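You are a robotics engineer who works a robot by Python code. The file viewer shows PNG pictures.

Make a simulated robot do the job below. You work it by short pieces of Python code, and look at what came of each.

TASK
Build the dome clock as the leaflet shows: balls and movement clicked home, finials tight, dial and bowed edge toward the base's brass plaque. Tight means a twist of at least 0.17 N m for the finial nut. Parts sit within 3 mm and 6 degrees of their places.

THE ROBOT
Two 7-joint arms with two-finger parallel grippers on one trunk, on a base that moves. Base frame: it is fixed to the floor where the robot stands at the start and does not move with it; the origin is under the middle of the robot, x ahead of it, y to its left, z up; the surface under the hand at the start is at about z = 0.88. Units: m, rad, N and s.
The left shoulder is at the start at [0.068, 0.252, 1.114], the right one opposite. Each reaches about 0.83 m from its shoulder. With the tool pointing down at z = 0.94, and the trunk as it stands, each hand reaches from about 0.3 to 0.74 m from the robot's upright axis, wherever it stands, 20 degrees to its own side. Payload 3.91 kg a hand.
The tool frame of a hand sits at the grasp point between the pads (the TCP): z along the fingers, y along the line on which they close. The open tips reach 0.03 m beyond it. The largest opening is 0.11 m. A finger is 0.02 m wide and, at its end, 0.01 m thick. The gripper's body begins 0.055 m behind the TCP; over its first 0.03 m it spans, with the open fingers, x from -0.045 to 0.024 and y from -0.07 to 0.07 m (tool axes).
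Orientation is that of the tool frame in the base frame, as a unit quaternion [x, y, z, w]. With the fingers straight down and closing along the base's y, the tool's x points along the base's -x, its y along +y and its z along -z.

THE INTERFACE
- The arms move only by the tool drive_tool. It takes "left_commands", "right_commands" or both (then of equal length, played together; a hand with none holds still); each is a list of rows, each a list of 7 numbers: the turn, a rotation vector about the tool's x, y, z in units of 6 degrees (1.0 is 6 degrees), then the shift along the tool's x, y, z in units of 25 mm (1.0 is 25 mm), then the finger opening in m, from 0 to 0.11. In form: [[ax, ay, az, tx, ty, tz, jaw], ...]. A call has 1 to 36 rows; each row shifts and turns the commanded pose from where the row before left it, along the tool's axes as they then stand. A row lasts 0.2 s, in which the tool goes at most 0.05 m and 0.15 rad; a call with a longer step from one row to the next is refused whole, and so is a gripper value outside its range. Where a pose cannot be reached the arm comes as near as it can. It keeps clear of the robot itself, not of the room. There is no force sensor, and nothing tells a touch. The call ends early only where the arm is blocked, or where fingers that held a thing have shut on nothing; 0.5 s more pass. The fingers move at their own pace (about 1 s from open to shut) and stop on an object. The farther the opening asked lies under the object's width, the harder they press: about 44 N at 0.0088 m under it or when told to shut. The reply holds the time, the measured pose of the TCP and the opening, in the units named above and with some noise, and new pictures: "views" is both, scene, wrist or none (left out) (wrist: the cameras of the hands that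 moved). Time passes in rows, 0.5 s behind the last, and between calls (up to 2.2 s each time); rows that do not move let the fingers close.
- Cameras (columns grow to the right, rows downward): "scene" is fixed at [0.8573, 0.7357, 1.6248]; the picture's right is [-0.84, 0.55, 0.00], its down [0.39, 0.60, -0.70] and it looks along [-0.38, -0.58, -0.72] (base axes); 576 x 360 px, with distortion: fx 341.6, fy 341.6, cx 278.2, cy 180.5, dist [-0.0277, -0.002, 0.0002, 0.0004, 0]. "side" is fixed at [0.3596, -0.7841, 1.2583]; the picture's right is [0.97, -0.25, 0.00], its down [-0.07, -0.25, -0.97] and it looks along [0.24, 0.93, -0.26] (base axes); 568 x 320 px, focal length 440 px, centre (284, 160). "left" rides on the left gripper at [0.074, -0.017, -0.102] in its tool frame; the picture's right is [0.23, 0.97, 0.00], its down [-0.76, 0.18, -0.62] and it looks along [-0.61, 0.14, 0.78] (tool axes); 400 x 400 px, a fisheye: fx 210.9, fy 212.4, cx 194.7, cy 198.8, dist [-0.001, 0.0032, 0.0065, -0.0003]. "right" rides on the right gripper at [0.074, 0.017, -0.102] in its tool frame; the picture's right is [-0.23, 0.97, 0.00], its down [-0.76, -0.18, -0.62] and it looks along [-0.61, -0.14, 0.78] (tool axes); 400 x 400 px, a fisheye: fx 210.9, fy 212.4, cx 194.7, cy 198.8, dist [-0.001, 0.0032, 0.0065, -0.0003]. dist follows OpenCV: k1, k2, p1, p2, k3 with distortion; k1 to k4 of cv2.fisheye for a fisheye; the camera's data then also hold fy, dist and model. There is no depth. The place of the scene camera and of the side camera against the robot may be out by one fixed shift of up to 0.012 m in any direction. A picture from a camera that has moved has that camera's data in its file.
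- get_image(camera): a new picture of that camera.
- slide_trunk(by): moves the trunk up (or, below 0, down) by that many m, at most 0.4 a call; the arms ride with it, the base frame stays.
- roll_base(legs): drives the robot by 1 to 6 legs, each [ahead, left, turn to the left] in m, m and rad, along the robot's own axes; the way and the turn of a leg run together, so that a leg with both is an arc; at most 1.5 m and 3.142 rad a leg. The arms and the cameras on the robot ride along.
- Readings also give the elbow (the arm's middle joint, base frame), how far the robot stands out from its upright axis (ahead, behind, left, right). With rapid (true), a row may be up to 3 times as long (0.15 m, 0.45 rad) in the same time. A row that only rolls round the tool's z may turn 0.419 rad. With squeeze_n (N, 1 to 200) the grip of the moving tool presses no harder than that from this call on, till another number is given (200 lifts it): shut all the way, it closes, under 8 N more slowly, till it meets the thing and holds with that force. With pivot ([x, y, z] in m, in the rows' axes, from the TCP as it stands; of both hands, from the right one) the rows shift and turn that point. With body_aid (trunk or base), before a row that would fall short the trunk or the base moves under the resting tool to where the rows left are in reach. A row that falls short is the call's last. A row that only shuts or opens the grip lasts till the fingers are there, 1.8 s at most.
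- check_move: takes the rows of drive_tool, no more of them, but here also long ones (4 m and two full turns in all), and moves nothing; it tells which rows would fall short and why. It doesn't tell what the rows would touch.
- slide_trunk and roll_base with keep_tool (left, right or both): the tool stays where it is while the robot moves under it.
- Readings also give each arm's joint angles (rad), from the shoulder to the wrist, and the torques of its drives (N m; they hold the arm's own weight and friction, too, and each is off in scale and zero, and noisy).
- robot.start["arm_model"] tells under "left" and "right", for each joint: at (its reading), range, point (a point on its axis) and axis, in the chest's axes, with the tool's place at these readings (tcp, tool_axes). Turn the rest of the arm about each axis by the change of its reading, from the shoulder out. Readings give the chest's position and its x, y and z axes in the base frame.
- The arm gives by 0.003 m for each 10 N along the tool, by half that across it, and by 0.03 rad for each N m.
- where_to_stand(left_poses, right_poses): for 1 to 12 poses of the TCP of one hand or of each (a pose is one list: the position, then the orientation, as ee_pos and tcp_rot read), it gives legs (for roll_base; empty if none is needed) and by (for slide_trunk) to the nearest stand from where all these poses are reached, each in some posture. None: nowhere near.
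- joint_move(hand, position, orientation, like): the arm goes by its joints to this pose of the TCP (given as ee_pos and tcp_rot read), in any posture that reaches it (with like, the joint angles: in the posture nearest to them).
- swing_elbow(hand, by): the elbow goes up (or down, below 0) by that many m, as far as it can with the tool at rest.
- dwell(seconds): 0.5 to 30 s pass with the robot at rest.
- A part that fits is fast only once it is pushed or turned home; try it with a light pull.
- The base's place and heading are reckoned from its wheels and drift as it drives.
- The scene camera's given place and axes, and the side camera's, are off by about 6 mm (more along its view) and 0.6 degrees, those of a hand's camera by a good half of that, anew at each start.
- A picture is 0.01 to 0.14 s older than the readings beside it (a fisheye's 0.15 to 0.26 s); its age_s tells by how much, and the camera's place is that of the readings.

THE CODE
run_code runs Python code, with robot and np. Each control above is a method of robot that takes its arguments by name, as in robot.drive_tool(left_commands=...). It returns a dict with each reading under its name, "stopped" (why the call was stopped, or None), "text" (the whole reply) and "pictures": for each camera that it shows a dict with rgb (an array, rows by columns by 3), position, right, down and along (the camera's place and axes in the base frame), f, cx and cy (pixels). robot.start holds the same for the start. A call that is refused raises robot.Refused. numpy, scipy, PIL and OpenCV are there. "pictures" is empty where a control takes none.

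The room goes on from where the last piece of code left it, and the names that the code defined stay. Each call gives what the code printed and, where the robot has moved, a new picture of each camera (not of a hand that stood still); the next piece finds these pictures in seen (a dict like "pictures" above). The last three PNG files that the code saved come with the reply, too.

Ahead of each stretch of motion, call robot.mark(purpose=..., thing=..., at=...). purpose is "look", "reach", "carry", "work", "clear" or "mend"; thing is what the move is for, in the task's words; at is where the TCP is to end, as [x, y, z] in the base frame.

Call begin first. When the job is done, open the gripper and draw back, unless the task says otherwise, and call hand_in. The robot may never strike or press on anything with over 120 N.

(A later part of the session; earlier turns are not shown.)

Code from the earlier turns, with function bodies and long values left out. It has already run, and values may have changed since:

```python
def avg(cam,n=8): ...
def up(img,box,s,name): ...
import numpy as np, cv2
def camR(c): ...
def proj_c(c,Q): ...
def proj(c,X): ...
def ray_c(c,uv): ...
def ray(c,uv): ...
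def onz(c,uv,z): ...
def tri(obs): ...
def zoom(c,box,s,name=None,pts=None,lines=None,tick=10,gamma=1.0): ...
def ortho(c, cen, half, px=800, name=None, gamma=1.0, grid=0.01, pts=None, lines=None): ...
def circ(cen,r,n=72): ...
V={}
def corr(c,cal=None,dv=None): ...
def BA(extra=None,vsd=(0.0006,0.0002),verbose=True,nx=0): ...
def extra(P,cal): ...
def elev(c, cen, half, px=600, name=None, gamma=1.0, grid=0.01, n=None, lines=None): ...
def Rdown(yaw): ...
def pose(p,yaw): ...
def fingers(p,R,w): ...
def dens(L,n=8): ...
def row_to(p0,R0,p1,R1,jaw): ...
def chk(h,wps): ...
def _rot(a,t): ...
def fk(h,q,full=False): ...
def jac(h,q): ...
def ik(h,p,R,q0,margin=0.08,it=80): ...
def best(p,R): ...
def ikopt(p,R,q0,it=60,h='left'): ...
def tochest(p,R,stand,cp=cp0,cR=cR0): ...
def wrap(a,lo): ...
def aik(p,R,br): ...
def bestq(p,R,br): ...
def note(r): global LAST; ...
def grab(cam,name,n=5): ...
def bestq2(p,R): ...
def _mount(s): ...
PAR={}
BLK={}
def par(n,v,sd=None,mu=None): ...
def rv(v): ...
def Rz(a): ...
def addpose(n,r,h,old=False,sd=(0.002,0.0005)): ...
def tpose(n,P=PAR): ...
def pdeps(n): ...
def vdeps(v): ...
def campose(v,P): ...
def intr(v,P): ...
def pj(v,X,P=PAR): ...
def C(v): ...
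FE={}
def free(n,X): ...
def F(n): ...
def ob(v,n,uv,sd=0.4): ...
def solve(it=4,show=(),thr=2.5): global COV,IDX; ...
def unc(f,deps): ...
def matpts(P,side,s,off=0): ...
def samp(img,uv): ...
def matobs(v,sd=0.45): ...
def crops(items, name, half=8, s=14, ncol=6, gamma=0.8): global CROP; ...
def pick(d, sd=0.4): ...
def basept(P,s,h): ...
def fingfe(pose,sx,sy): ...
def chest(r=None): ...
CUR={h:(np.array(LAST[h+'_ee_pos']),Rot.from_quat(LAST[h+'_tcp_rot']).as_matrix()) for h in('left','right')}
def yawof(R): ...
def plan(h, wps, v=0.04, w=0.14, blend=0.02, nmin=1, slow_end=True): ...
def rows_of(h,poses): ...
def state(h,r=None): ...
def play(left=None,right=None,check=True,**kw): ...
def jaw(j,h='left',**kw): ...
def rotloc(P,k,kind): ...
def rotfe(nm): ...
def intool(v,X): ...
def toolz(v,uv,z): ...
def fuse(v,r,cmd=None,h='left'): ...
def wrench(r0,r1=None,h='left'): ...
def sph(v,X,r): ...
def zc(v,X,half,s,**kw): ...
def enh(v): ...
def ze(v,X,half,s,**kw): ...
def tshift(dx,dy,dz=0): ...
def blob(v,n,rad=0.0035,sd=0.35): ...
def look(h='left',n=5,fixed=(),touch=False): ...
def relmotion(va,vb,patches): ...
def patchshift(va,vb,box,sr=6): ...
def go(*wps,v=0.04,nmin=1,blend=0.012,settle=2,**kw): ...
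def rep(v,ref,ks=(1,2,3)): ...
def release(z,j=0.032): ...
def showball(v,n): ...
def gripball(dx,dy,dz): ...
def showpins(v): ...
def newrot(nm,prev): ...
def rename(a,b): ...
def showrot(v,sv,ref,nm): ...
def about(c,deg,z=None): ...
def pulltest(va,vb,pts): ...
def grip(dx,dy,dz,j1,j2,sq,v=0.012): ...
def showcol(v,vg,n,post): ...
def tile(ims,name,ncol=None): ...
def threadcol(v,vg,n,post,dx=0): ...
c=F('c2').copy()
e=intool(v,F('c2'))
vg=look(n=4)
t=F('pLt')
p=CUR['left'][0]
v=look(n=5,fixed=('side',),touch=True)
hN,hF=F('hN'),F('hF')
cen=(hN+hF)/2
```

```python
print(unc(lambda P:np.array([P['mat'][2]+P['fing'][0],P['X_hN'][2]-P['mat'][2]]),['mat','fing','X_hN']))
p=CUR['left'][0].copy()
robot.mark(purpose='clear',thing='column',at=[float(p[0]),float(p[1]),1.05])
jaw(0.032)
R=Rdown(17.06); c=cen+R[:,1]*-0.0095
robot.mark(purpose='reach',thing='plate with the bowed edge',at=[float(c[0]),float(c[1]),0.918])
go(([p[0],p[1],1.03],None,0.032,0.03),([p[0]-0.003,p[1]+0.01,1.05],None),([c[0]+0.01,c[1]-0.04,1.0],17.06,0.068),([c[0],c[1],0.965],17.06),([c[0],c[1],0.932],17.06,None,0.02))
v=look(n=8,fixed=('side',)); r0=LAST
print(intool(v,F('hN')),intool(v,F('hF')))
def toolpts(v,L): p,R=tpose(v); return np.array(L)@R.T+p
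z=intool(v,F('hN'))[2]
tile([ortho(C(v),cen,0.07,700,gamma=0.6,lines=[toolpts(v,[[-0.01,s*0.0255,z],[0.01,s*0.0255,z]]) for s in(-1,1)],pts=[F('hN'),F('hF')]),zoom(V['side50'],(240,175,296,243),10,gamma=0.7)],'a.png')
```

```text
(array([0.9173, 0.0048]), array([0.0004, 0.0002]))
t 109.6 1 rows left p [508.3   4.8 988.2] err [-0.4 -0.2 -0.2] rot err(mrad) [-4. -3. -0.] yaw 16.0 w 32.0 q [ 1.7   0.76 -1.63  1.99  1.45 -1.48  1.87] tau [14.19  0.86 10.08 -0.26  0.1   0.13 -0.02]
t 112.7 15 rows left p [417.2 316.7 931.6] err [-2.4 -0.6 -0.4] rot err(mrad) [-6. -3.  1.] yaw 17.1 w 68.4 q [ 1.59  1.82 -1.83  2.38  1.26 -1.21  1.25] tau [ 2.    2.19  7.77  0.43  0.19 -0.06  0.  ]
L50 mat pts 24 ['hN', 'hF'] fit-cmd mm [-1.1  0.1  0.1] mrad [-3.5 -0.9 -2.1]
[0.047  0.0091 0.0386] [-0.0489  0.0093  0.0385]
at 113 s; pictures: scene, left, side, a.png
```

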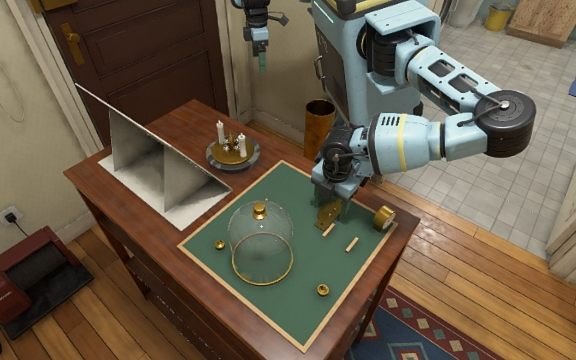

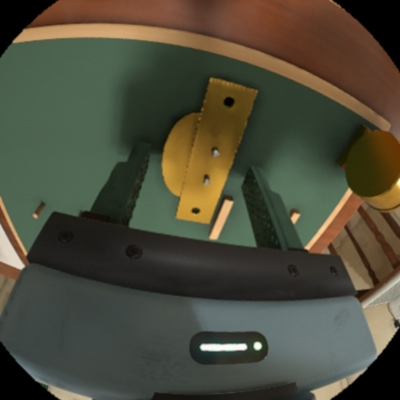

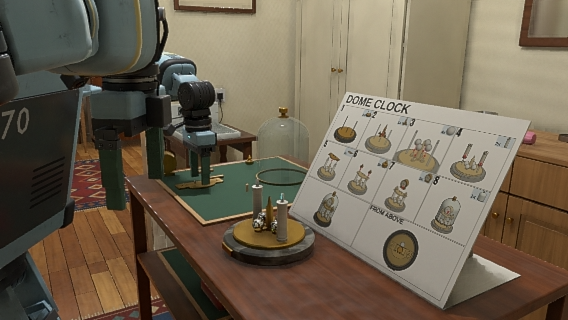

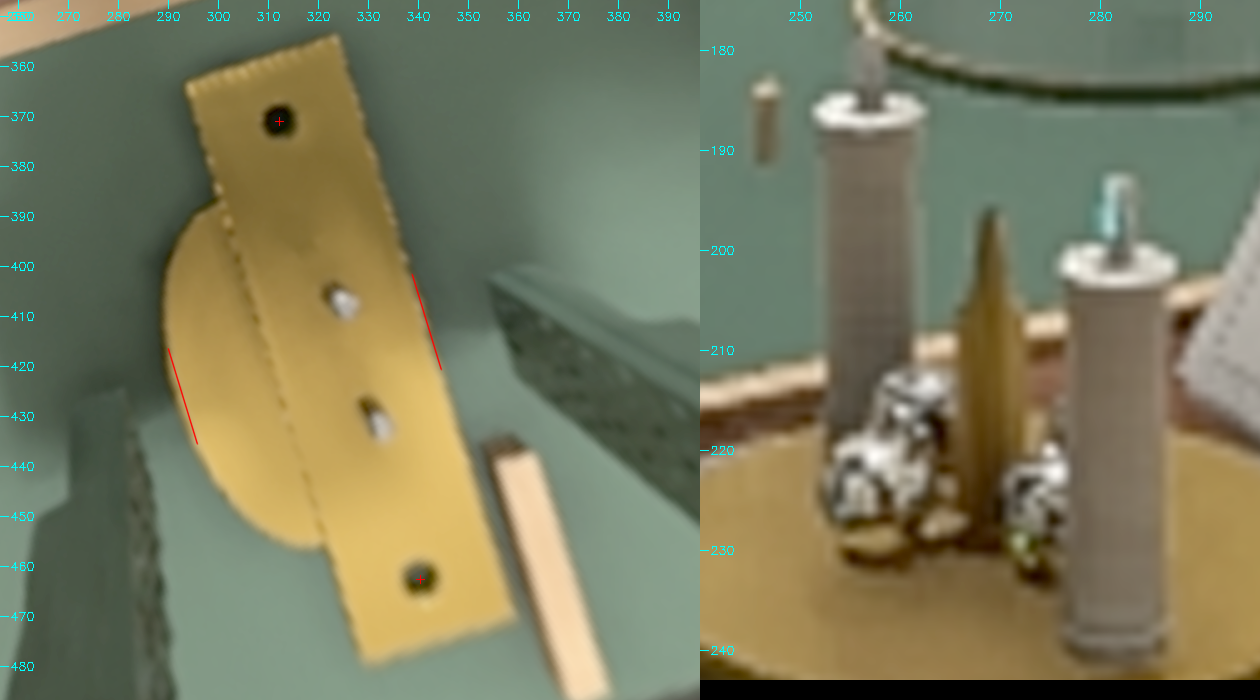

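```python
grip(-0.001,-0.0007,0.932-0.9176,0.062,0.057,35,v=0.007)
print('F',wrench(r0)); AUTO=[]
vg=look(n=4,touch=True); oN,oF=intool(vg,F('hN')),intool(vg,F('hF')); print(oN,oF)
assert 0.047<LAST['left_gripper_width']<0.054
b=PAR['base']; yw=np.degrees(b[3])-90; t=b[:3]-Rdown(yw)@[0,0.0099,0]; p=CUR['left'][0]
robot.mark(purpose='carry',thing='plate with the bowed edge',at=[float(t[0]),float(t[1]),1.012])
go(([p[0],p[1],0.935],None,None,0.015),([p[0]+0.004,p[1]-0.006,0.98],14),([p[0]+0.04,p[1]-0.12,1.05],-15),([t[0],t[1]+0.004,1.058],yw),([t[0],t[1],1.036],yw,None,0.015),blend=0.015)
v=look(n=8,fixed=('side',))
def showplate(v):
    L=[circ(X,0.0035) for X in toolpts(v,[oN,oF])]; L2=[circ(F(n),0.0015) for n in('pLt','pRt')]; s='side'+v[1:]
    tile([zc(v,X,14,16,gamma=0.6,lines=[pj(v,l) for l in L]+[(pj(v,l),1) for l in L2]) for X in toolpts(v,[oN,oF])]+[zoom(V[s],(240,160,300,210),10,gamma=0.7,lines=[pj(s,l) for l in L])],'a.png')
    print(pj(v,toolpts(v,[oN,oF])))
showplate(v)
```

```text
t 114.6 6 rows left p [419.4 317.4 917.5] err [-1.4  0.5 -0.1] rot err(mrad) [-4. -3.  1.] yaw 17.1 w 51.3 q [ 1.57  1.79 -1.86  2.35  1.23 -1.17  1.27] tau [ 1.22  2.29  6.87  0.06  0.24  0.32 -0.07]
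F [ 1.  -1.6 -5.7]
L51 mat pts 23 [] fit-cmd mm [-0.9 -0.3  0.3] mrad [-3.3 -0.9 -1.1]
[0.048  0.0103 0.0244] [-0.0478  0.0104  0.0243]
t 118.3 18 rows left p [ 512.2  -42.9 1037.2] err [-0.3  0.3  1.2] rot err(mrad) [1. 4. 0.] yaw -74.0 w 51.2 q [ 1.78  0.62 -1.55  1.88  1.55 -1.58  0.33] tau [16.    0.49 10.99 -0.94  0.21 -0.02 -0.01]
L52 mat pts 11 [] fit-cmd mm [ 0.  -0.1  0.4] mrad [0.9 1.6 0.2]
[[234.5338 105.656 ]
 [196.8287 221.3392]]
at 118 s; pictures: scene, left, side, a.png
```

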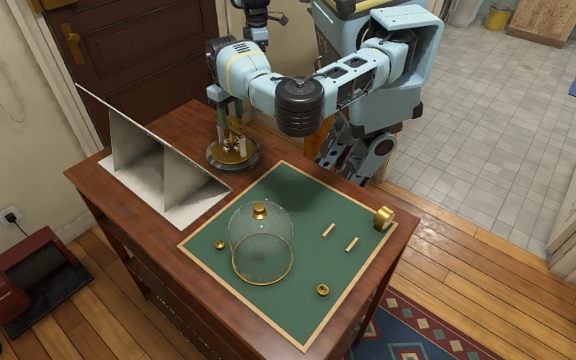

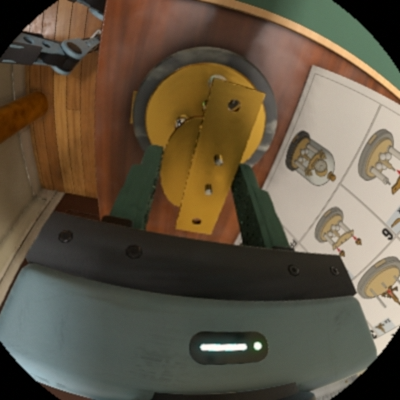

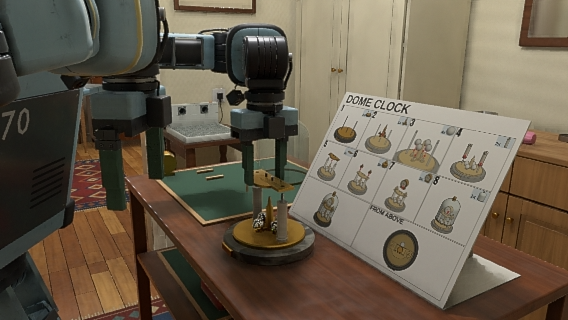

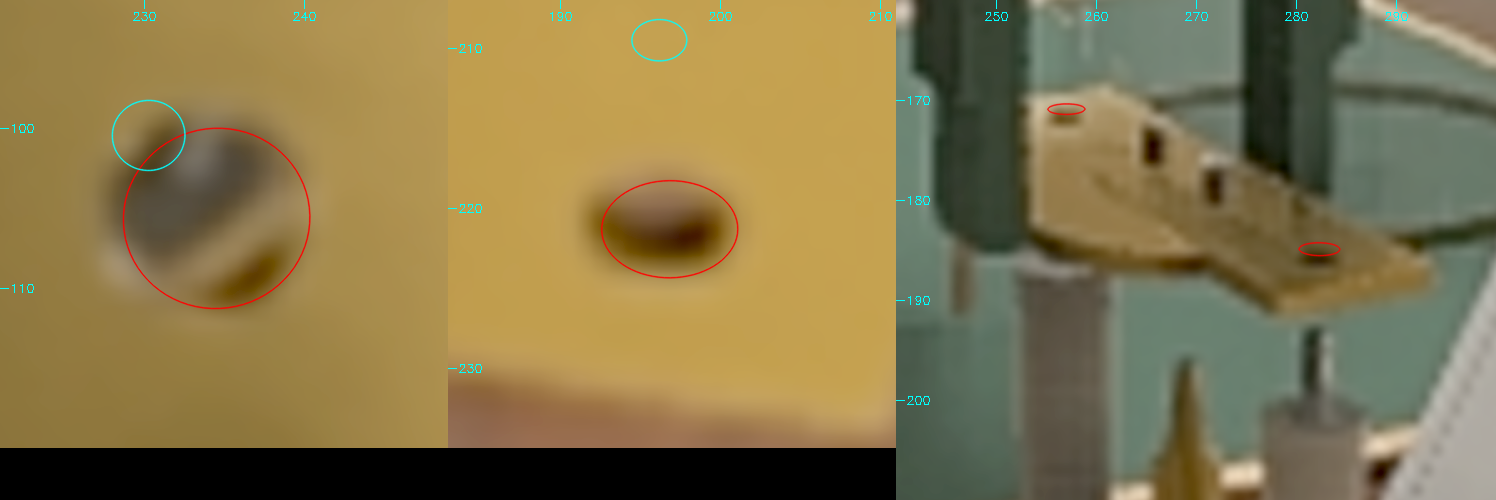

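```python
oN=toolz('L52',(233.7,104.9),0.0247); oF=toolz('L52',(196.0,220.8),0.0247); eL,eR=intool('L52',F('pLt')),intool('L52',F('pRt')); print(oN,oF,eL,eR)
d=(eL+eR-oN-oF)/2; p=tshift(d[0],d[1]); r0=LAST
go(([p[0],p[1],1.029],None,None,0.004),([p[0],p[1],1.020],None,None,0.004),blend=0.001,settle=0)
f=wrench(r0); print('F',f)
if abs(f[2])<5 and LAST['left_ee_pos'][2]-CUR['left'][0][2]<0.0025:
    go(([p[0],p[1],1.011],None,None,0.004),blend=0.001,settle=1); print('F',wrench(r0))
v=look(n=6,fixed=('side',),touch=True); print(tpose(v)[0])
showplate(v)
```

```text
[0.0483 0.0097 0.0247] [-0.0478  0.0097  0.0247] [0.0479 0.01   0.039 ] [-0.0479  0.0099  0.0388]
t 119.8 6 rows left p [ 513.   -44.8 1021. ] err [ 0.2 -1.5  1. ] rot err(mrad) [1. 4. 2.] yaw -73.9 w 51.2 q [ 1.75  0.62 -1.57  1.88  1.52 -1.56  0.33] tau [15.98  0.21 11.04 -0.76  0.08  0.04 -0.03]
F [ 0.5 -0.4 -0.2]
t 120.9 5 rows left p [ 512.4  -44.1 1012. ] err [-0.4 -0.8  1. ] rot err(mrad) [1. 4. 2.] yaw -73.9 w 51.2 q [ 1.74  0.62 -1.57  1.88  1.5  -1.55  0.32] tau [15.64  0.21 10.45 -0.7   0.15  0.02 -0.04]
F [ 0.1 -0.2 -1.6]
L53 mat pts 9 [] fit-cmd mm [-0.  -0.4  1.1] mrad [1.1 3.4 1.8]
[ 0.5127 -0.0437  1.0121]
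[[233.7005 104.9058]
 [196.0013 220.8019]]
at 121 s; pictures: scene, left, side, a.png
```

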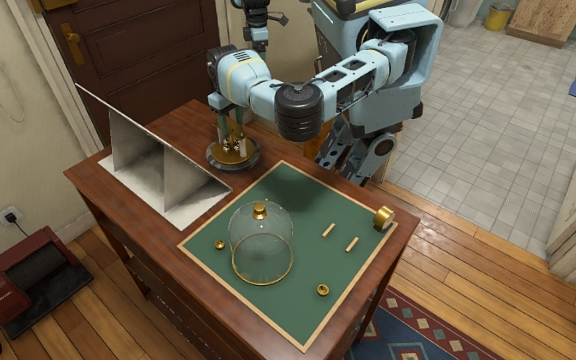

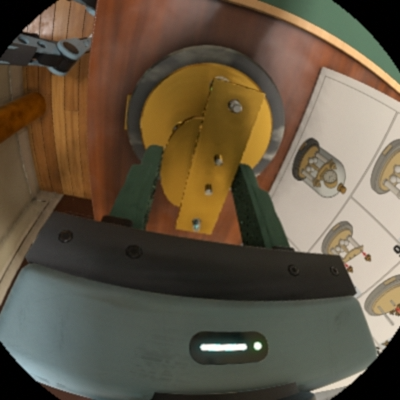

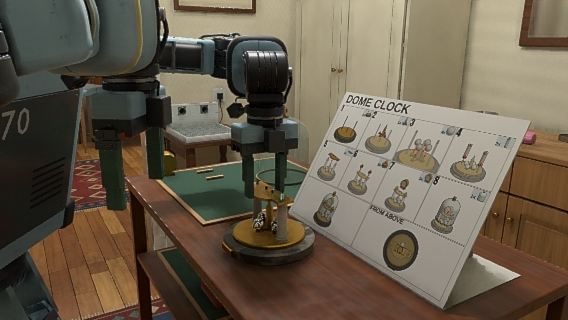

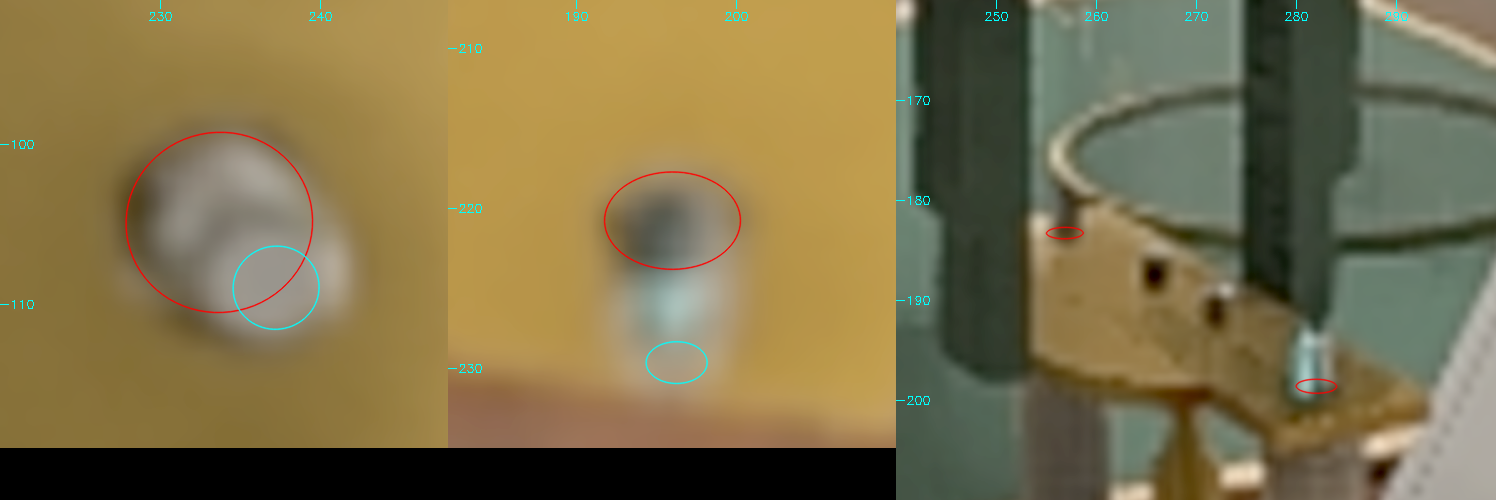

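```python
f1,e=tri([(C('side48'),np.array([249,154.8])),(C('scene0'),np.array([322.8,284])),(C('left0'),np.array([244,225]))]); print(f1,e)
free('f1',f1); f2=onz(C('scene0'),(219.4,244.0),0.899); f2[2]=f1[2]; free('f2',f2); print(f2)
def finl(v,tip,prof=((0,0.0015),(0.021,0.013),(0.0295,0.013))): return [pj(v,circ(np.array(tip)-[0,0,h],r)) for h,r in prof]
tile([zc(v,f1-[0,0,0.017],24,9,gamma=0.6,lines=finl(v,f1)) for v in('L20','L27','L35','L36')]+[zc(v,f1-[0,0,0.017],9,24,gamma=0.6,lines=finl(v,f1)) for v in('side48',)]+[zc(v,f2-[0,0,0.017],9,24,gamma=0.6,lines=finl(v,f2)) for v in('left2','right2','L44')],'a.png',4)
```

```text
[0.5757 0.4848 0.9175] [-0.2934  0.4582 -0.0517 -0.0768  0.1027  0.4318]
[0.7153 0.2528 0.9175]
at 121 s; pictures: a.png
```

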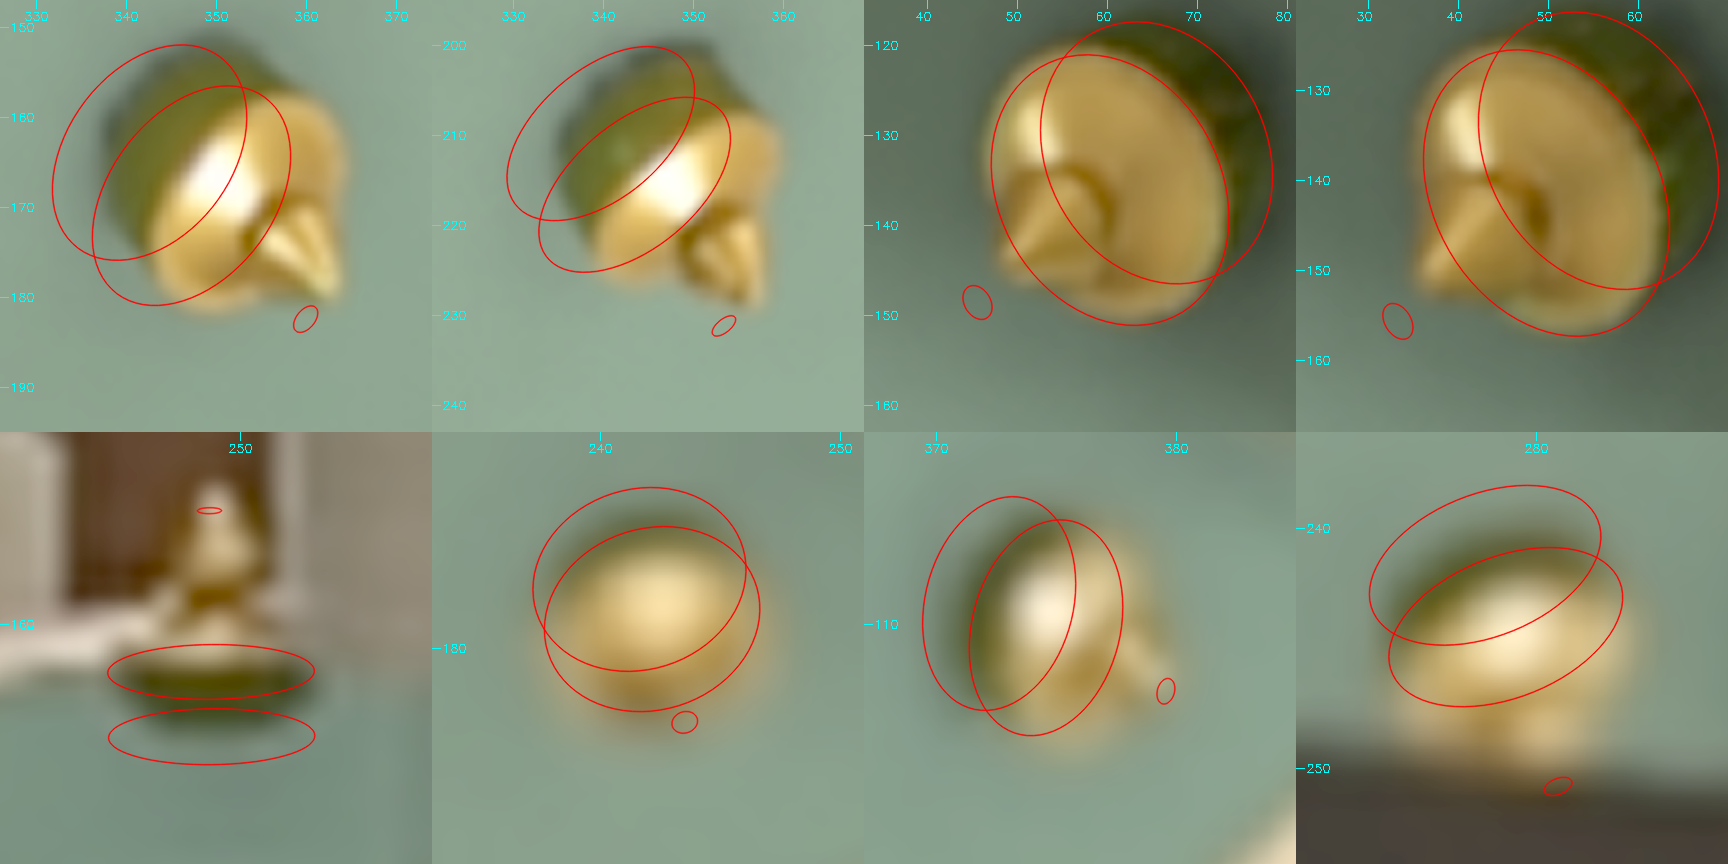

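```python
par('fing2',[0.018],0.01)
for n in('f1','f2'): FE[n+'r']=(['X_'+n,'fing2'],lambda P,n=n:P['X_'+n]-[0,0,P['fing2'][0]])
BLK[('z','f')]=(['X_f1','X_f2'],lambda P:np.array([P['X_f1'][2]-P['X_f2'][2]])/0.0002,1)
for vv,u in(('L20',(362.5,179)),('L27',(356.8,228)),('L35',(49.2,144.7)),('L36',(37,151)),('side48',(249,154.4))): ob(vv,'f1',u,0.6)
ob('L20','f1r',(353.6,169.5),0.6); ob('L35','f1r',(60,135.3),0.6); ob('L36','f1r',(49.2,141),0.6); ob('L27','f1r',(349.2,217.2),0.6)
ob('left2','f2r',(242.4,179.6),0.6); ob('right2','f2r',(375.8,111),0.6); ob('L44','f2r',(279,245.7),0.7); ob('scene0','f2r',(219.4,244.0),0.5); ob('right2','f2',(379.3,112.8),0.6)
solve(3,show=['X_f1','X_f2','fing2','mat'])
h=PAR['fing2'][0]; H=F('f1')[2]-0.8882; prof=((0,0.001),(h,0.013),(H-0.003,0.013),(H,0.011))
tile([zc(v,F('f1')-[0,0,0.017],24,9,gamma=0.45,lines=finl(v,F('f1'),prof) if l else None) for v,l in(('L27',1),('L36',1),('L36',0))]+[zc('side48',F('f1')-[0,0,0.017],9,24,gamma=0.6,lines=finl('side48',F('f1'),prof))],'a.png',4)
```

```text
X_f1 [577.8 488.7 916.1] +- [0.3 0.3 1.3]
X_f2 [715.9 253.3 916.1] +- [0.8 0.9 1.3]
fing2 [15.5] +- [0.5]
mat [547.8 318.8 888.6 299.2 199.8 190.1] +- [0.2 0.1 1.3 0.5 0.2 0.1]
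at 121 s; pictures: a.png
```

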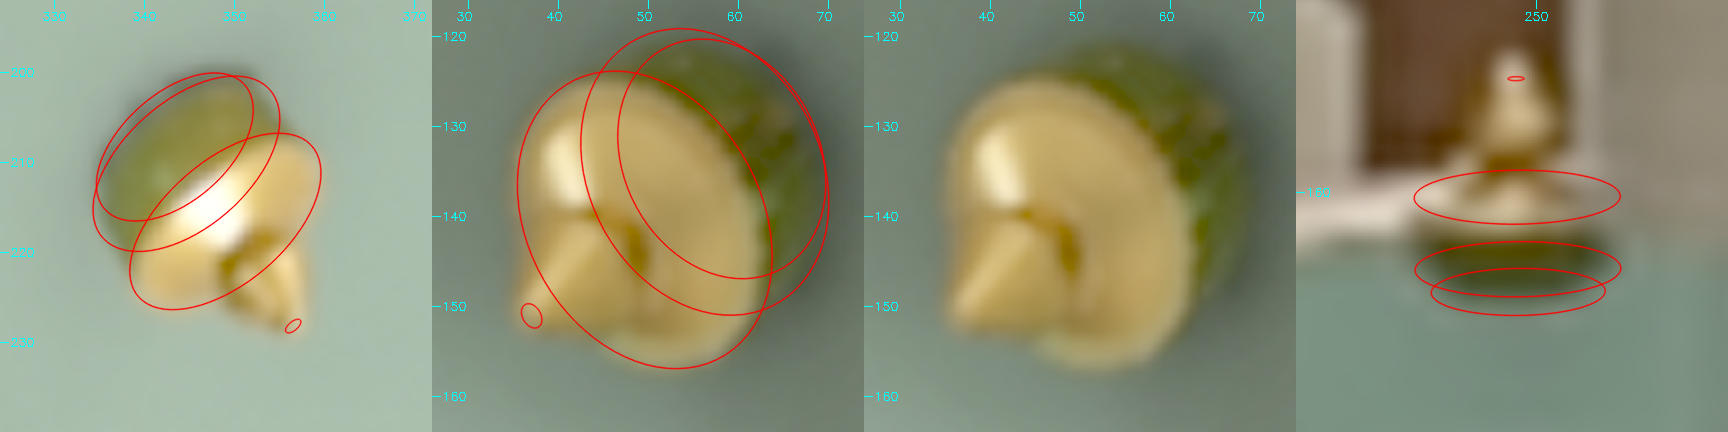

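```python
p=CUR['left'][0].copy()
robot.mark(purpose='clear',thing='plate with the bowed edge',at=[float(p[0]),float(p[1]),1.055])
jaw(0.064)
b=F('f1').copy()
robot.mark(purpose='reach',thing='finial nut',at=[float(b[0]),float(b[1]),0.92])
go(([p[0],p[1],1.04],None,0.064,0.025),([p[0],p[1]+0.012,1.06],None),([0.495,0.36,1.055],-72,0.044),([0.55,0.48,1.03],-70),([b[0]+0.001,b[1],0.985],-70),([b[0]+0.001,b[1],0.94],-70,None,0.025),blend=0.015)
v=look(n=8,fixed=('side','scene'))
prof=((0,0.001),(0.0165,0.0125),(0.0279,0.011))
def showfin(v,n): return [zc(v,F(n+'r'),26,10,gamma=0.6),zc(v,F(n+'r'),26,10,gamma=0.6,lines=finl(v,F(n),prof))]
tile(showfin(v,'f1')+[zoom(V['side54'],(240,172,300,243),7.3,gamma=0.7)],'a.png'); print(pj(v,F('f1')),pj(v,F('f1')-[0,0,0.0165]))
```

```text
t 121.5 1 rows left p [ 513.   -43.3 1011.9] err [0.2 0.  0.9] rot err(mrad) [1. 4. 2.] yaw -73.9 w 64.1 q [ 1.73  0.62 -1.57  1.88  1.5  -1.54  0.32] tau [15.5   0.2  10.31 -0.75  0.11  0.02 -0.04]
t 126.0 22 rows left p [577.2 488.1 940.3] err [-1.6 -0.6  0.3] rot err(mrad) [1. 2. 6.] yaw -69.6 w 45.2 q [ 1.59  1.65 -1.68  1.51  1.61 -1.24 -1.01] tau [ 4.56  3.64  9.38 -1.56  0.12  0.13 -0.08]
L54 mat pts 23 [] fit-cmd mm [-1.8  0.2 -0.1] mrad [0.7 2.  4.3]
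[[199.3275 171.0025]] [[198.9943 159.5137]]
at 126 s; pictures: scene, left, side, a.png
```

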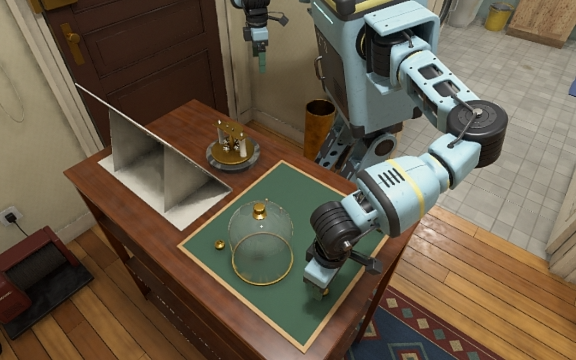

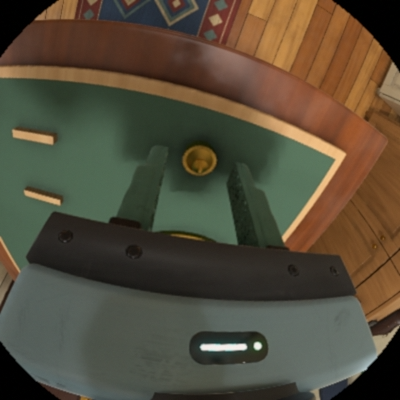

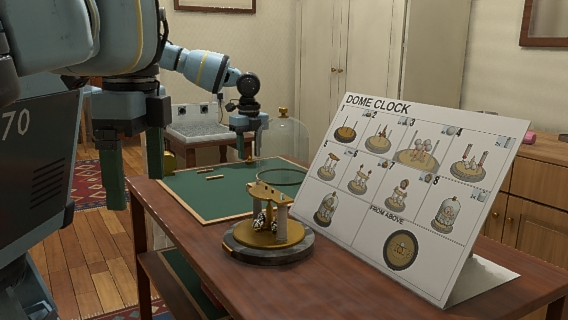

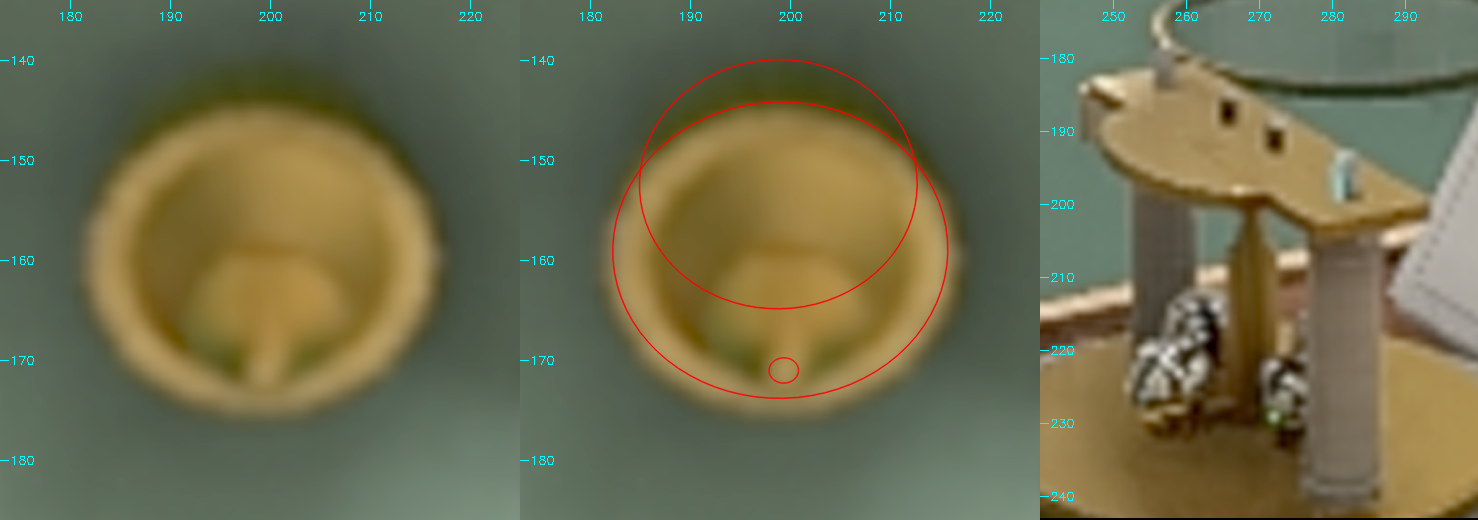

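```python
ob('L54','f1r',(199.15,160.3),0.3); ob('L54','f1',(199.3,171.7),0.6); solve(2,show=['X_f1','fing2'])
e=intool('L54',F('f1r')); print(e)
grip(e[0],e[1]-0.0001,0.94-0.920,0.037,0.033,25,v=0.008)
vg=look(n=4); print(intool(vg,F('f1r')))
assert 0.022<LAST['left_gripper_width']<0.028
t=F('pRt'); p=CUR['left'][0]
robot.mark(purpose='carry',thing='finial nut',at=[float(t[0]),float(t[1]),1.025])
go(([p[0],p[1],0.96],-70),([0.545,0.475,1.03],-58),([0.495,0.36,1.06],-28),([t[0]-0.002,t[1]+0.01,1.07],68),([t[0],t[1],1.06],70,None,0.02),blend=0.02)
v=look(n=8,fixed=('side',))
def showfin2(v,vg,n,post):
    X=toolpts(v,[intool(vg,F(n+'r'))])[0]; print('rim',pj(v,X)[0],'post',pj(v,F(post))[0])
    tile([zoom(V[v],(170,130,230,200),9,gamma=0.6),zoom(V[v],(170,130,230,200),9,gamma=0.6,lines=[pj(v,circ(X,0.013)),pj(v,circ(F(post),0.0015))]),zc(v,F('pLt' if post=='pRt' else 'pRt'),15,12,gamma=0.6,lines=[pj(v,circ(F('pLt' if post=='pRt' else 'pRt'),0.0015))])],'a.png')
showfin2(v,vg,'f1','pRt')
```

```text
X_f1 [578.  488.6 916.2] +- [0.3 0.3 1.3]
fing2 [15.5] +- [0.4]
[-0.0007  0.0009  0.0392]
t 128.5 6 rows left p [577.5 488.3 920.2] err [-2.3  0.1  0.2] rot err(mrad) [1. 2. 6.] yaw -69.6 w 23.9 q [ 1.56  1.62 -1.71  1.48  1.62 -1.18 -1.02] tau [ 5.29  3.68  9.51 -1.68  0.14 -0.03 -0.04]
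L55 mat pts 18 [] fit-cmd mm [-1.4 -0.4 -0.1] mrad [0.3 2.1 4.2]
[ 0.0008 -0.      0.0193]
t 133.2 23 rows left p [ 536.9  -87.  1059.5] err [ 1.7 -0.5 -0.5] rot err(mrad) [ 4.  1. -4.] yaw 69.8 w 23.9 q [ 1.82  0.48 -1.54  1.69  1.59 -1.61  2.78] tau [16.71  0.59 10.82 -0.93  0.1   0.17 -0.08]
L56 mat pts 14 [] fit-cmd mm [ 0.4 -0.   0.7] mrad [ 3.3  0.8 -0. ]
rim [198.7402 172.4092] post [198.1373 145.4167]
at 133 s; pictures: scene, left, side, a.png
```

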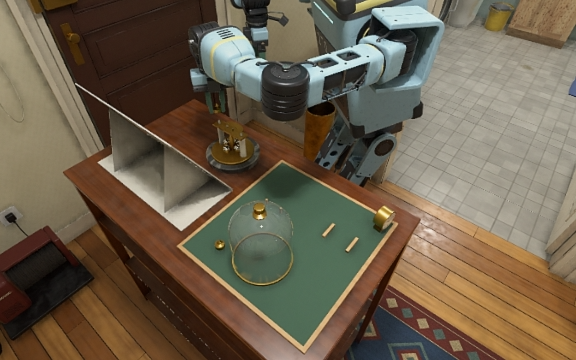

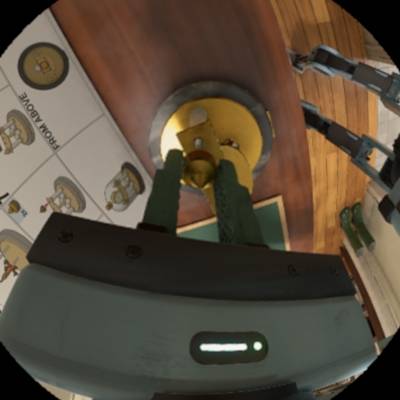

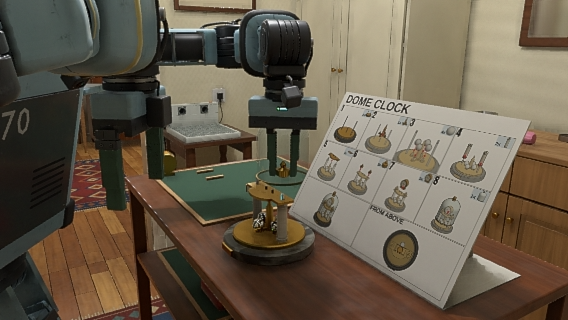

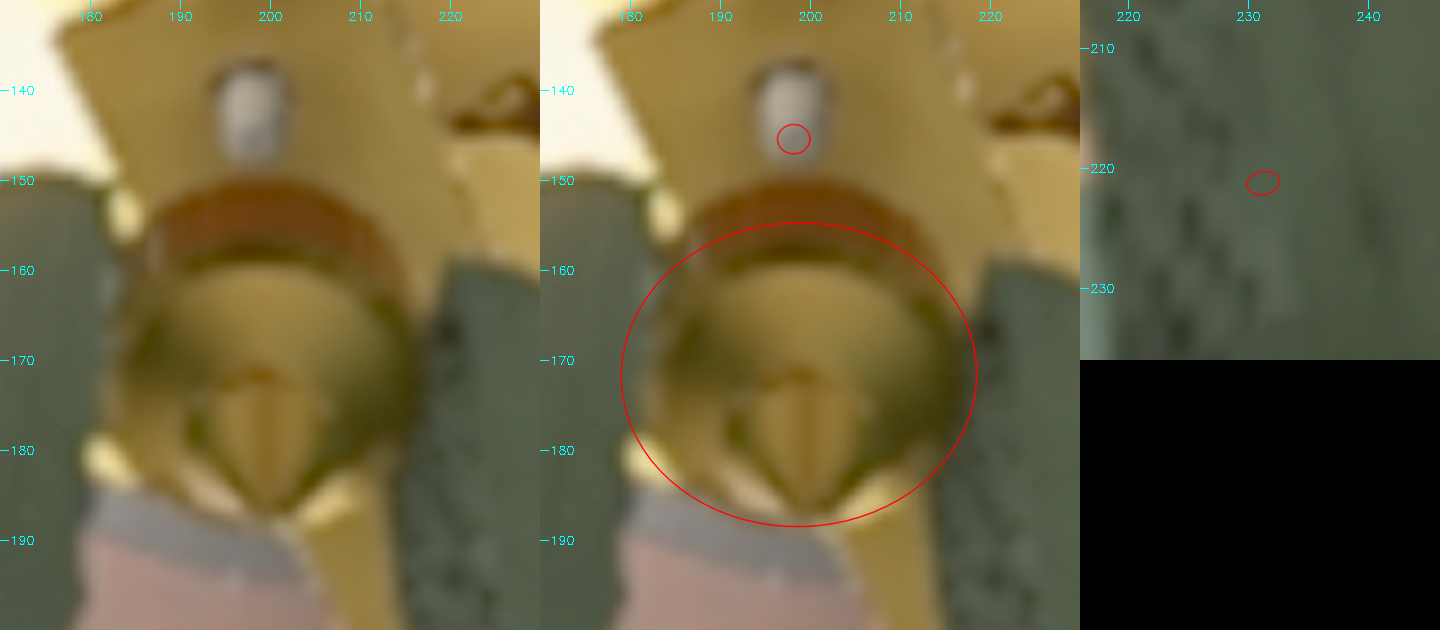

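```python
ob('L56','pRt',(197.8,146.1),0.4); solve(2)
e=intool('L56',F('pRt')); print(e); p=tshift(e[0]-0.0007,e[1]-0.0001); r0=LAST
go(([p[0],p[1],1.032],None,None,0.012),([p[0],p[1],1.0235],None,None,0.003),blend=0.001,settle=1)
print('F',wrench(r0))
v=look(n=5,fixed=('side',),touch=True); print(tpose(v)[0],F('pRt'),'finial shift',patchshift('L56',v,(188,160,212,186)))
def showscrew(v): tile([zoom(V[v],(160,130,250,215),6,gamma=0.6),zoom(V['side'+v[1:]],(240,165,302,212),11,gamma=0.7)],'a.png')
showscrew(v)
```

```text
[0.     0.0002 0.0631]
t 135.2 8 rows left p [ 535.7  -86.1 1022.4] err [ 0.3 -0.3 -1.1] rot err(mrad) [ 3.  2. -4.] yaw 69.8 w 23.9 q [ 1.76  0.48 -1.58  1.69  1.53 -1.54  2.78] tau [17.63  0.28 11.17 -0.75  0.18 -0.34 -0.02]
F [-0.6  2.5  2.6]
L57 mat pts 7 [] fit-cmd mm [ 0.1 -0.4 -1.1] mrad [ 2.3  1.7 -2.9]
[ 0.5355 -0.0863  1.0224] [ 0.5353 -0.0864  0.9976] finial shift (array([0.05, 0.1 ]), 0.98)
at 135 s; pictures: scene, left, side, a.png
```

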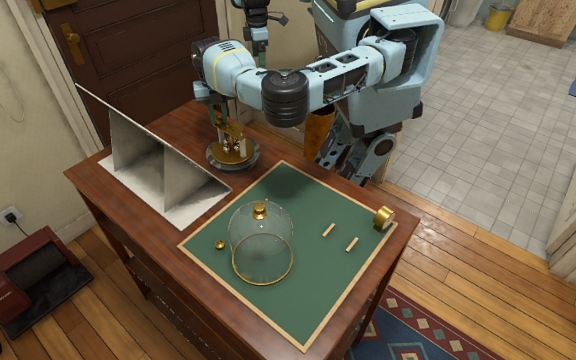

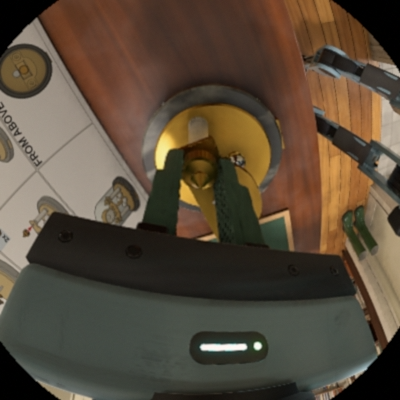

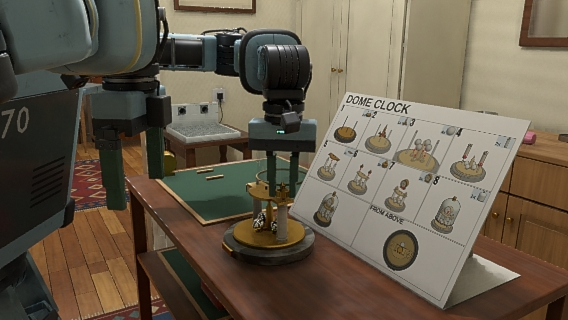

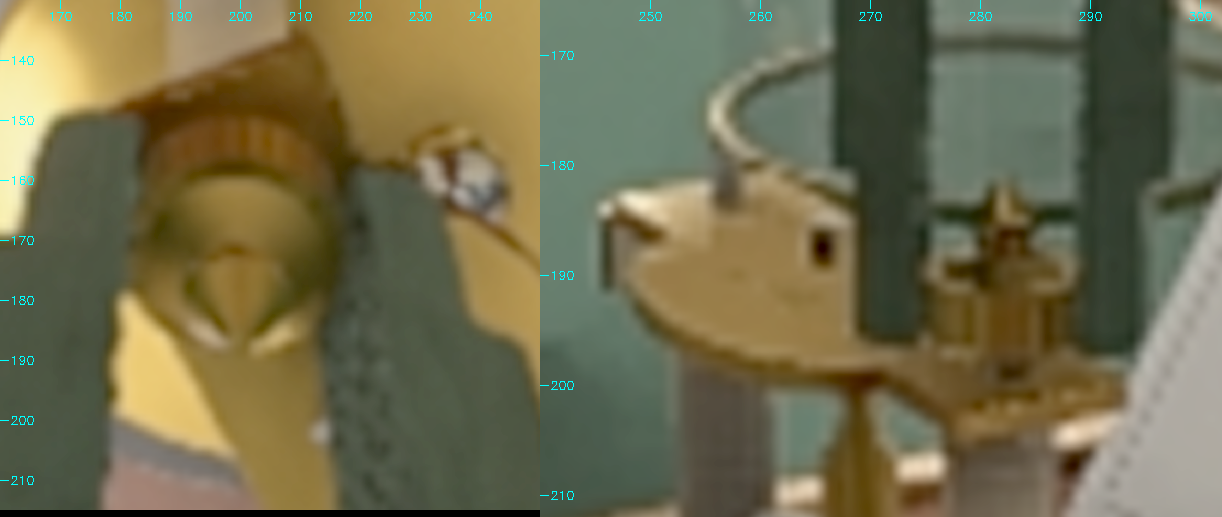

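```python
def turn(axis,off,deg,z,step=8.0,settle=0,j=0.0,**kw):
    p0,R0=CUR['left']; n=int(np.ceil(abs(deg)/step)); P=[]
    for k in range(1,n+1):
        R=Rz(np.radians(deg*k/n))@R0; P.append((np.array([axis[0],axis[1],p0[2]+(z-p0[2])*k/n])-R@[off[0],off[1],0],R,j))
    return play(left=P+[P[-1]]*settle,**kw)
ax=np.array([0.5352,-0.0867]); offf=(0.0007,0.0)
robot.mark(purpose='work',thing='finial nut',at=[0.5352,-0.0867,1.019])
turn(ax,offf,-64,1.0205,settle=1); print('F',wrench(r0))
v=look(n=5,fixed=('side',),touch=True); print(tpose(v)[0],'finial shift',patchshift('L57',v,(188,160,212,186)))
def basecheck(s,ref='side54'): print('base in side view: plaque',patchshift(ref,s,(218,238,238,260))[0],'marble',patchshift(ref,s,(236,246,300,268))[0],'right rim',patchshift(ref,s,(298,228,318,258))[0])
basecheck('side58'); showscrew(v)
```

```text
t 137.1 9 rows left p [ 536.6  -86.8 1022.7] err [ 0.7 -0.2  2.2] rot err(mrad) [ 2.  0. -3.] yaw 5.8 w 23.9 q [ 1.76  0.48 -1.58  1.69  1.53 -1.55  1.66] tau [14.5   0.04  8.85 -1.03  0.08  0.07 -0.08]
F [ 0.   0.4 -5.4]
L58 mat pts 6 [] fit-cmd mm [ 0.3 -0.5  1.8] mrad [ 1.4 -1.9 -2.2]
[ 0.5362 -0.0871  1.0223] finial shift (array([0.45, 0.3 ]), 0.823)
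base in side view: plaque [-0.05  0.  ] marble [-0.25  0.15] right rim [0.05 0.  ]
at 137 s; pictures: scene, left, side, a.png
```

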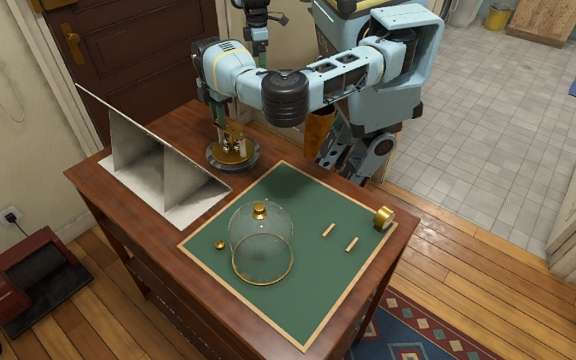

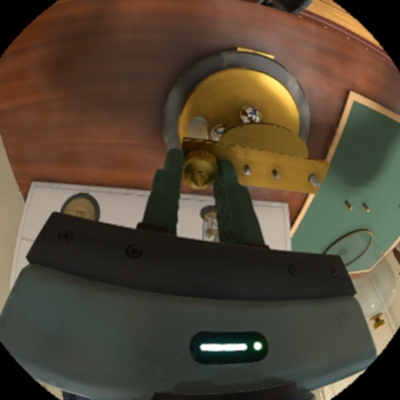

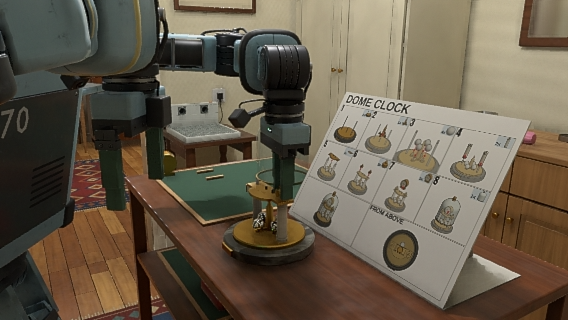

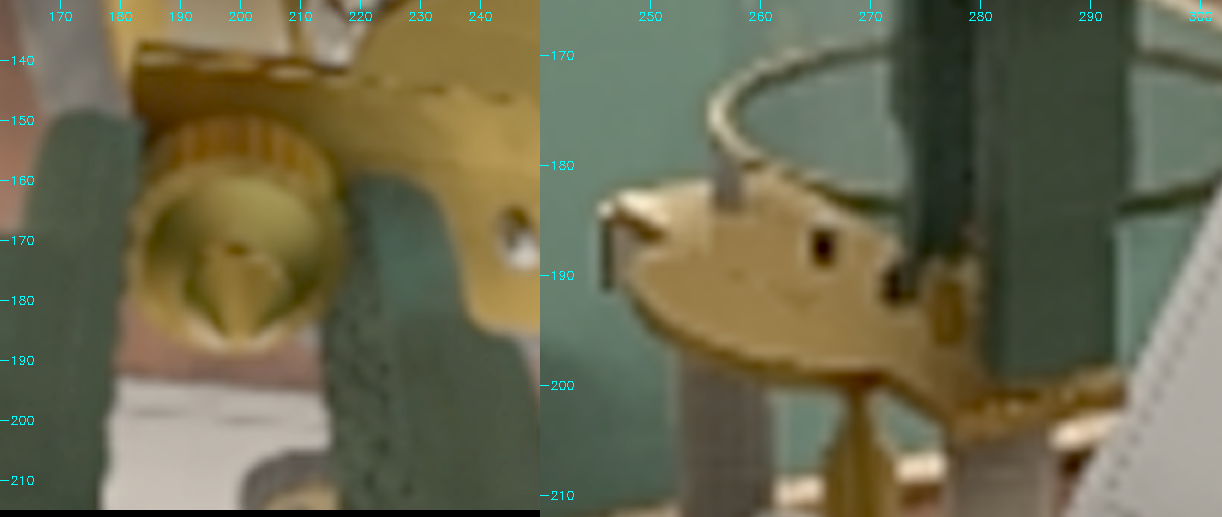

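```python
turn(ax,offf,-112,1.0203,settle=0); print('F',wrench(r0))
grab('side','s',3); basecheck('s')
if LAST['left_joint torques'][6]>-0.15:
    turn(ax,offf,-72,1.02,settle=0); print('F',wrench(r0))
v=look(n=5,fixed=('side',),touch=True); print(tpose(v)[0],'finial shift',patchshift('L57',v,(188,160,212,186)))
basecheck('side59'); showscrew(v)
```

```text
t 140.2 14 rows left p [ 534.6  -87.  1023.3] err [-0.4  0.4  3. ] rot err(mrad) [-4.  2.  3.] yaw -105.8 w 23.6 q [ 1.78  0.48 -1.6   1.69  1.54 -1.53 -0.29] tau [15.76  0.48  9.85 -0.84 -0.01  0.19 -0.1 ]
F [ 0.4 -0.1 -2.8]
base in side view: plaque [0.   0.05] marble [-0.1   0.15] right rim [0.05 0.  ]
t 142.3 9 rows left p [ 534.6  -87.4 1021. ] err [ 0.1 -0.7  1. ] rot err(mrad) [ 0. -4.  1.] yaw -177.9 w 23.6 q [ 1.78  0.48 -1.61  1.7   1.54 -1.52 -1.54] tau [14.44  0.48  8.96 -0.98  0.    0.3  -0.07]
F [ 0.5 -0.7 -5.8]
L59 mat pts 6 [] fit-cmd mm [-0.1 -0.   2.2] mrad [ 0.8 -5.   1.7]
[ 0.5344 -0.0867  1.0222] finial shift (array([0.85, 0.8 ]), 0.632)
base in side view: plaque [0.   0.05] marble [-0.2   0.15] right rim [0.05 0.  ]
at 142 s; pictures: scene, left, side, a.png
```

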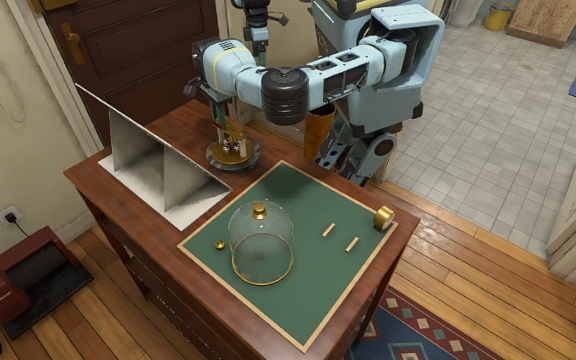

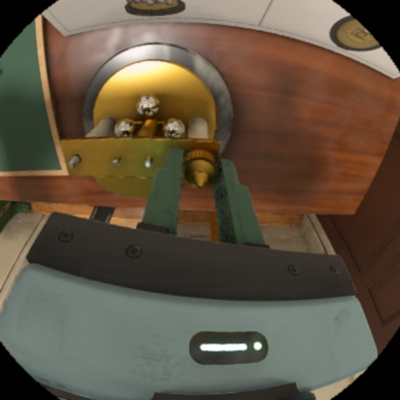

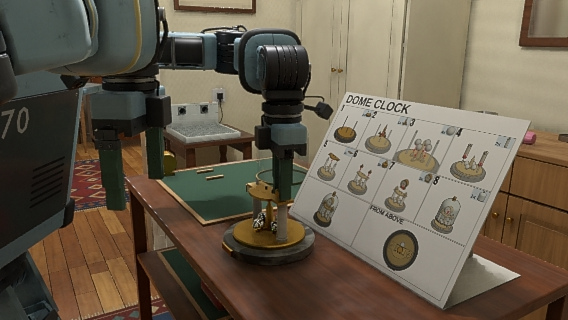

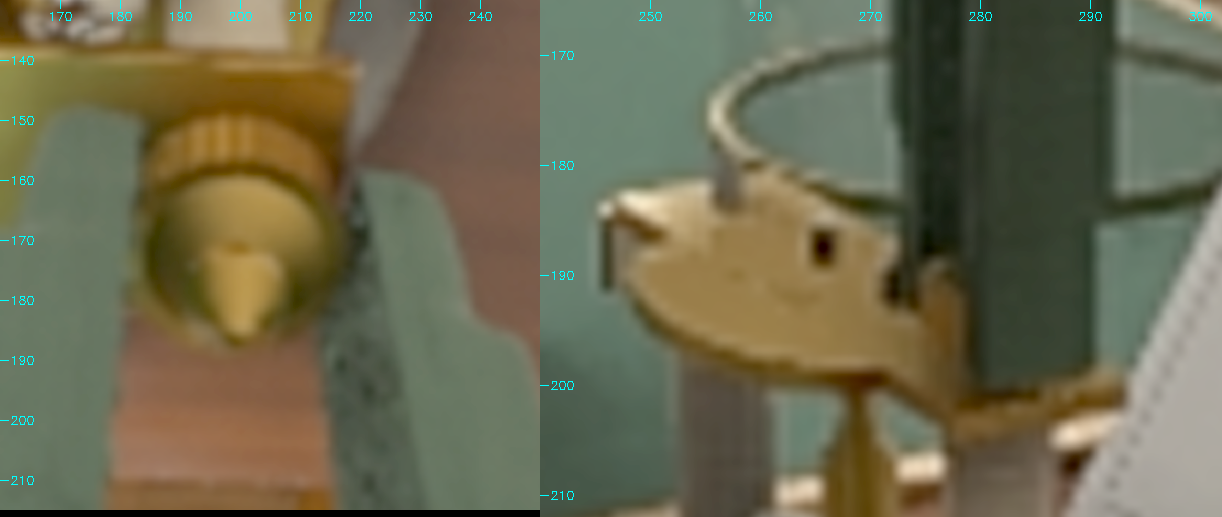

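```python
turn(ax,offf,-72,1.0198,settle=1); print('F',wrench(r0))
v=look(n=5,fixed=('side',),touch=True); print(tpose(v)[0]); basecheck('side60')
for s in('side58','side59','side60'): print(s,'wrist',patchshift('side57',s,(262,38,312,92)))
tile([zoom(V[s],(262,170,302,210),14,gamma=0.7) for s in('side57','side60')],'a.png')
```

```text
t 144.6 10 rows left p [ 533.9  -85.1 1020.4] err [-1.1  0.9  0.6] rot err(mrad) [-3. -0. -5.] yaw 109.7 w 23.6 q [ 1.8   0.49 -1.62  1.7   1.55 -1.52 -2.8 ] tau [15.27  0.42  9.62 -0.98  0.16  0.11 -0.1 ]
F [-0.3  0.3 -3.3]
L60 mat pts 0 [] fit-cmd mm [-0.6  0.4  1.2] mrad [-3.7 -0.1 -4.9]
[ 0.5344 -0.0856  1.021 ]
base in side view: plaque [0.   0.05] marble [-0.1   0.15] right rim [0.1 0. ]
side58 wrist (array([0. , 0.1]), 0.993)
side59 wrist (array([-1.05,  0.6 ]), 0.974)
side60 wrist (array([-0.85,  0.6 ]), 0.975)
at 145 s; pictures: scene, left, side, a.png
```

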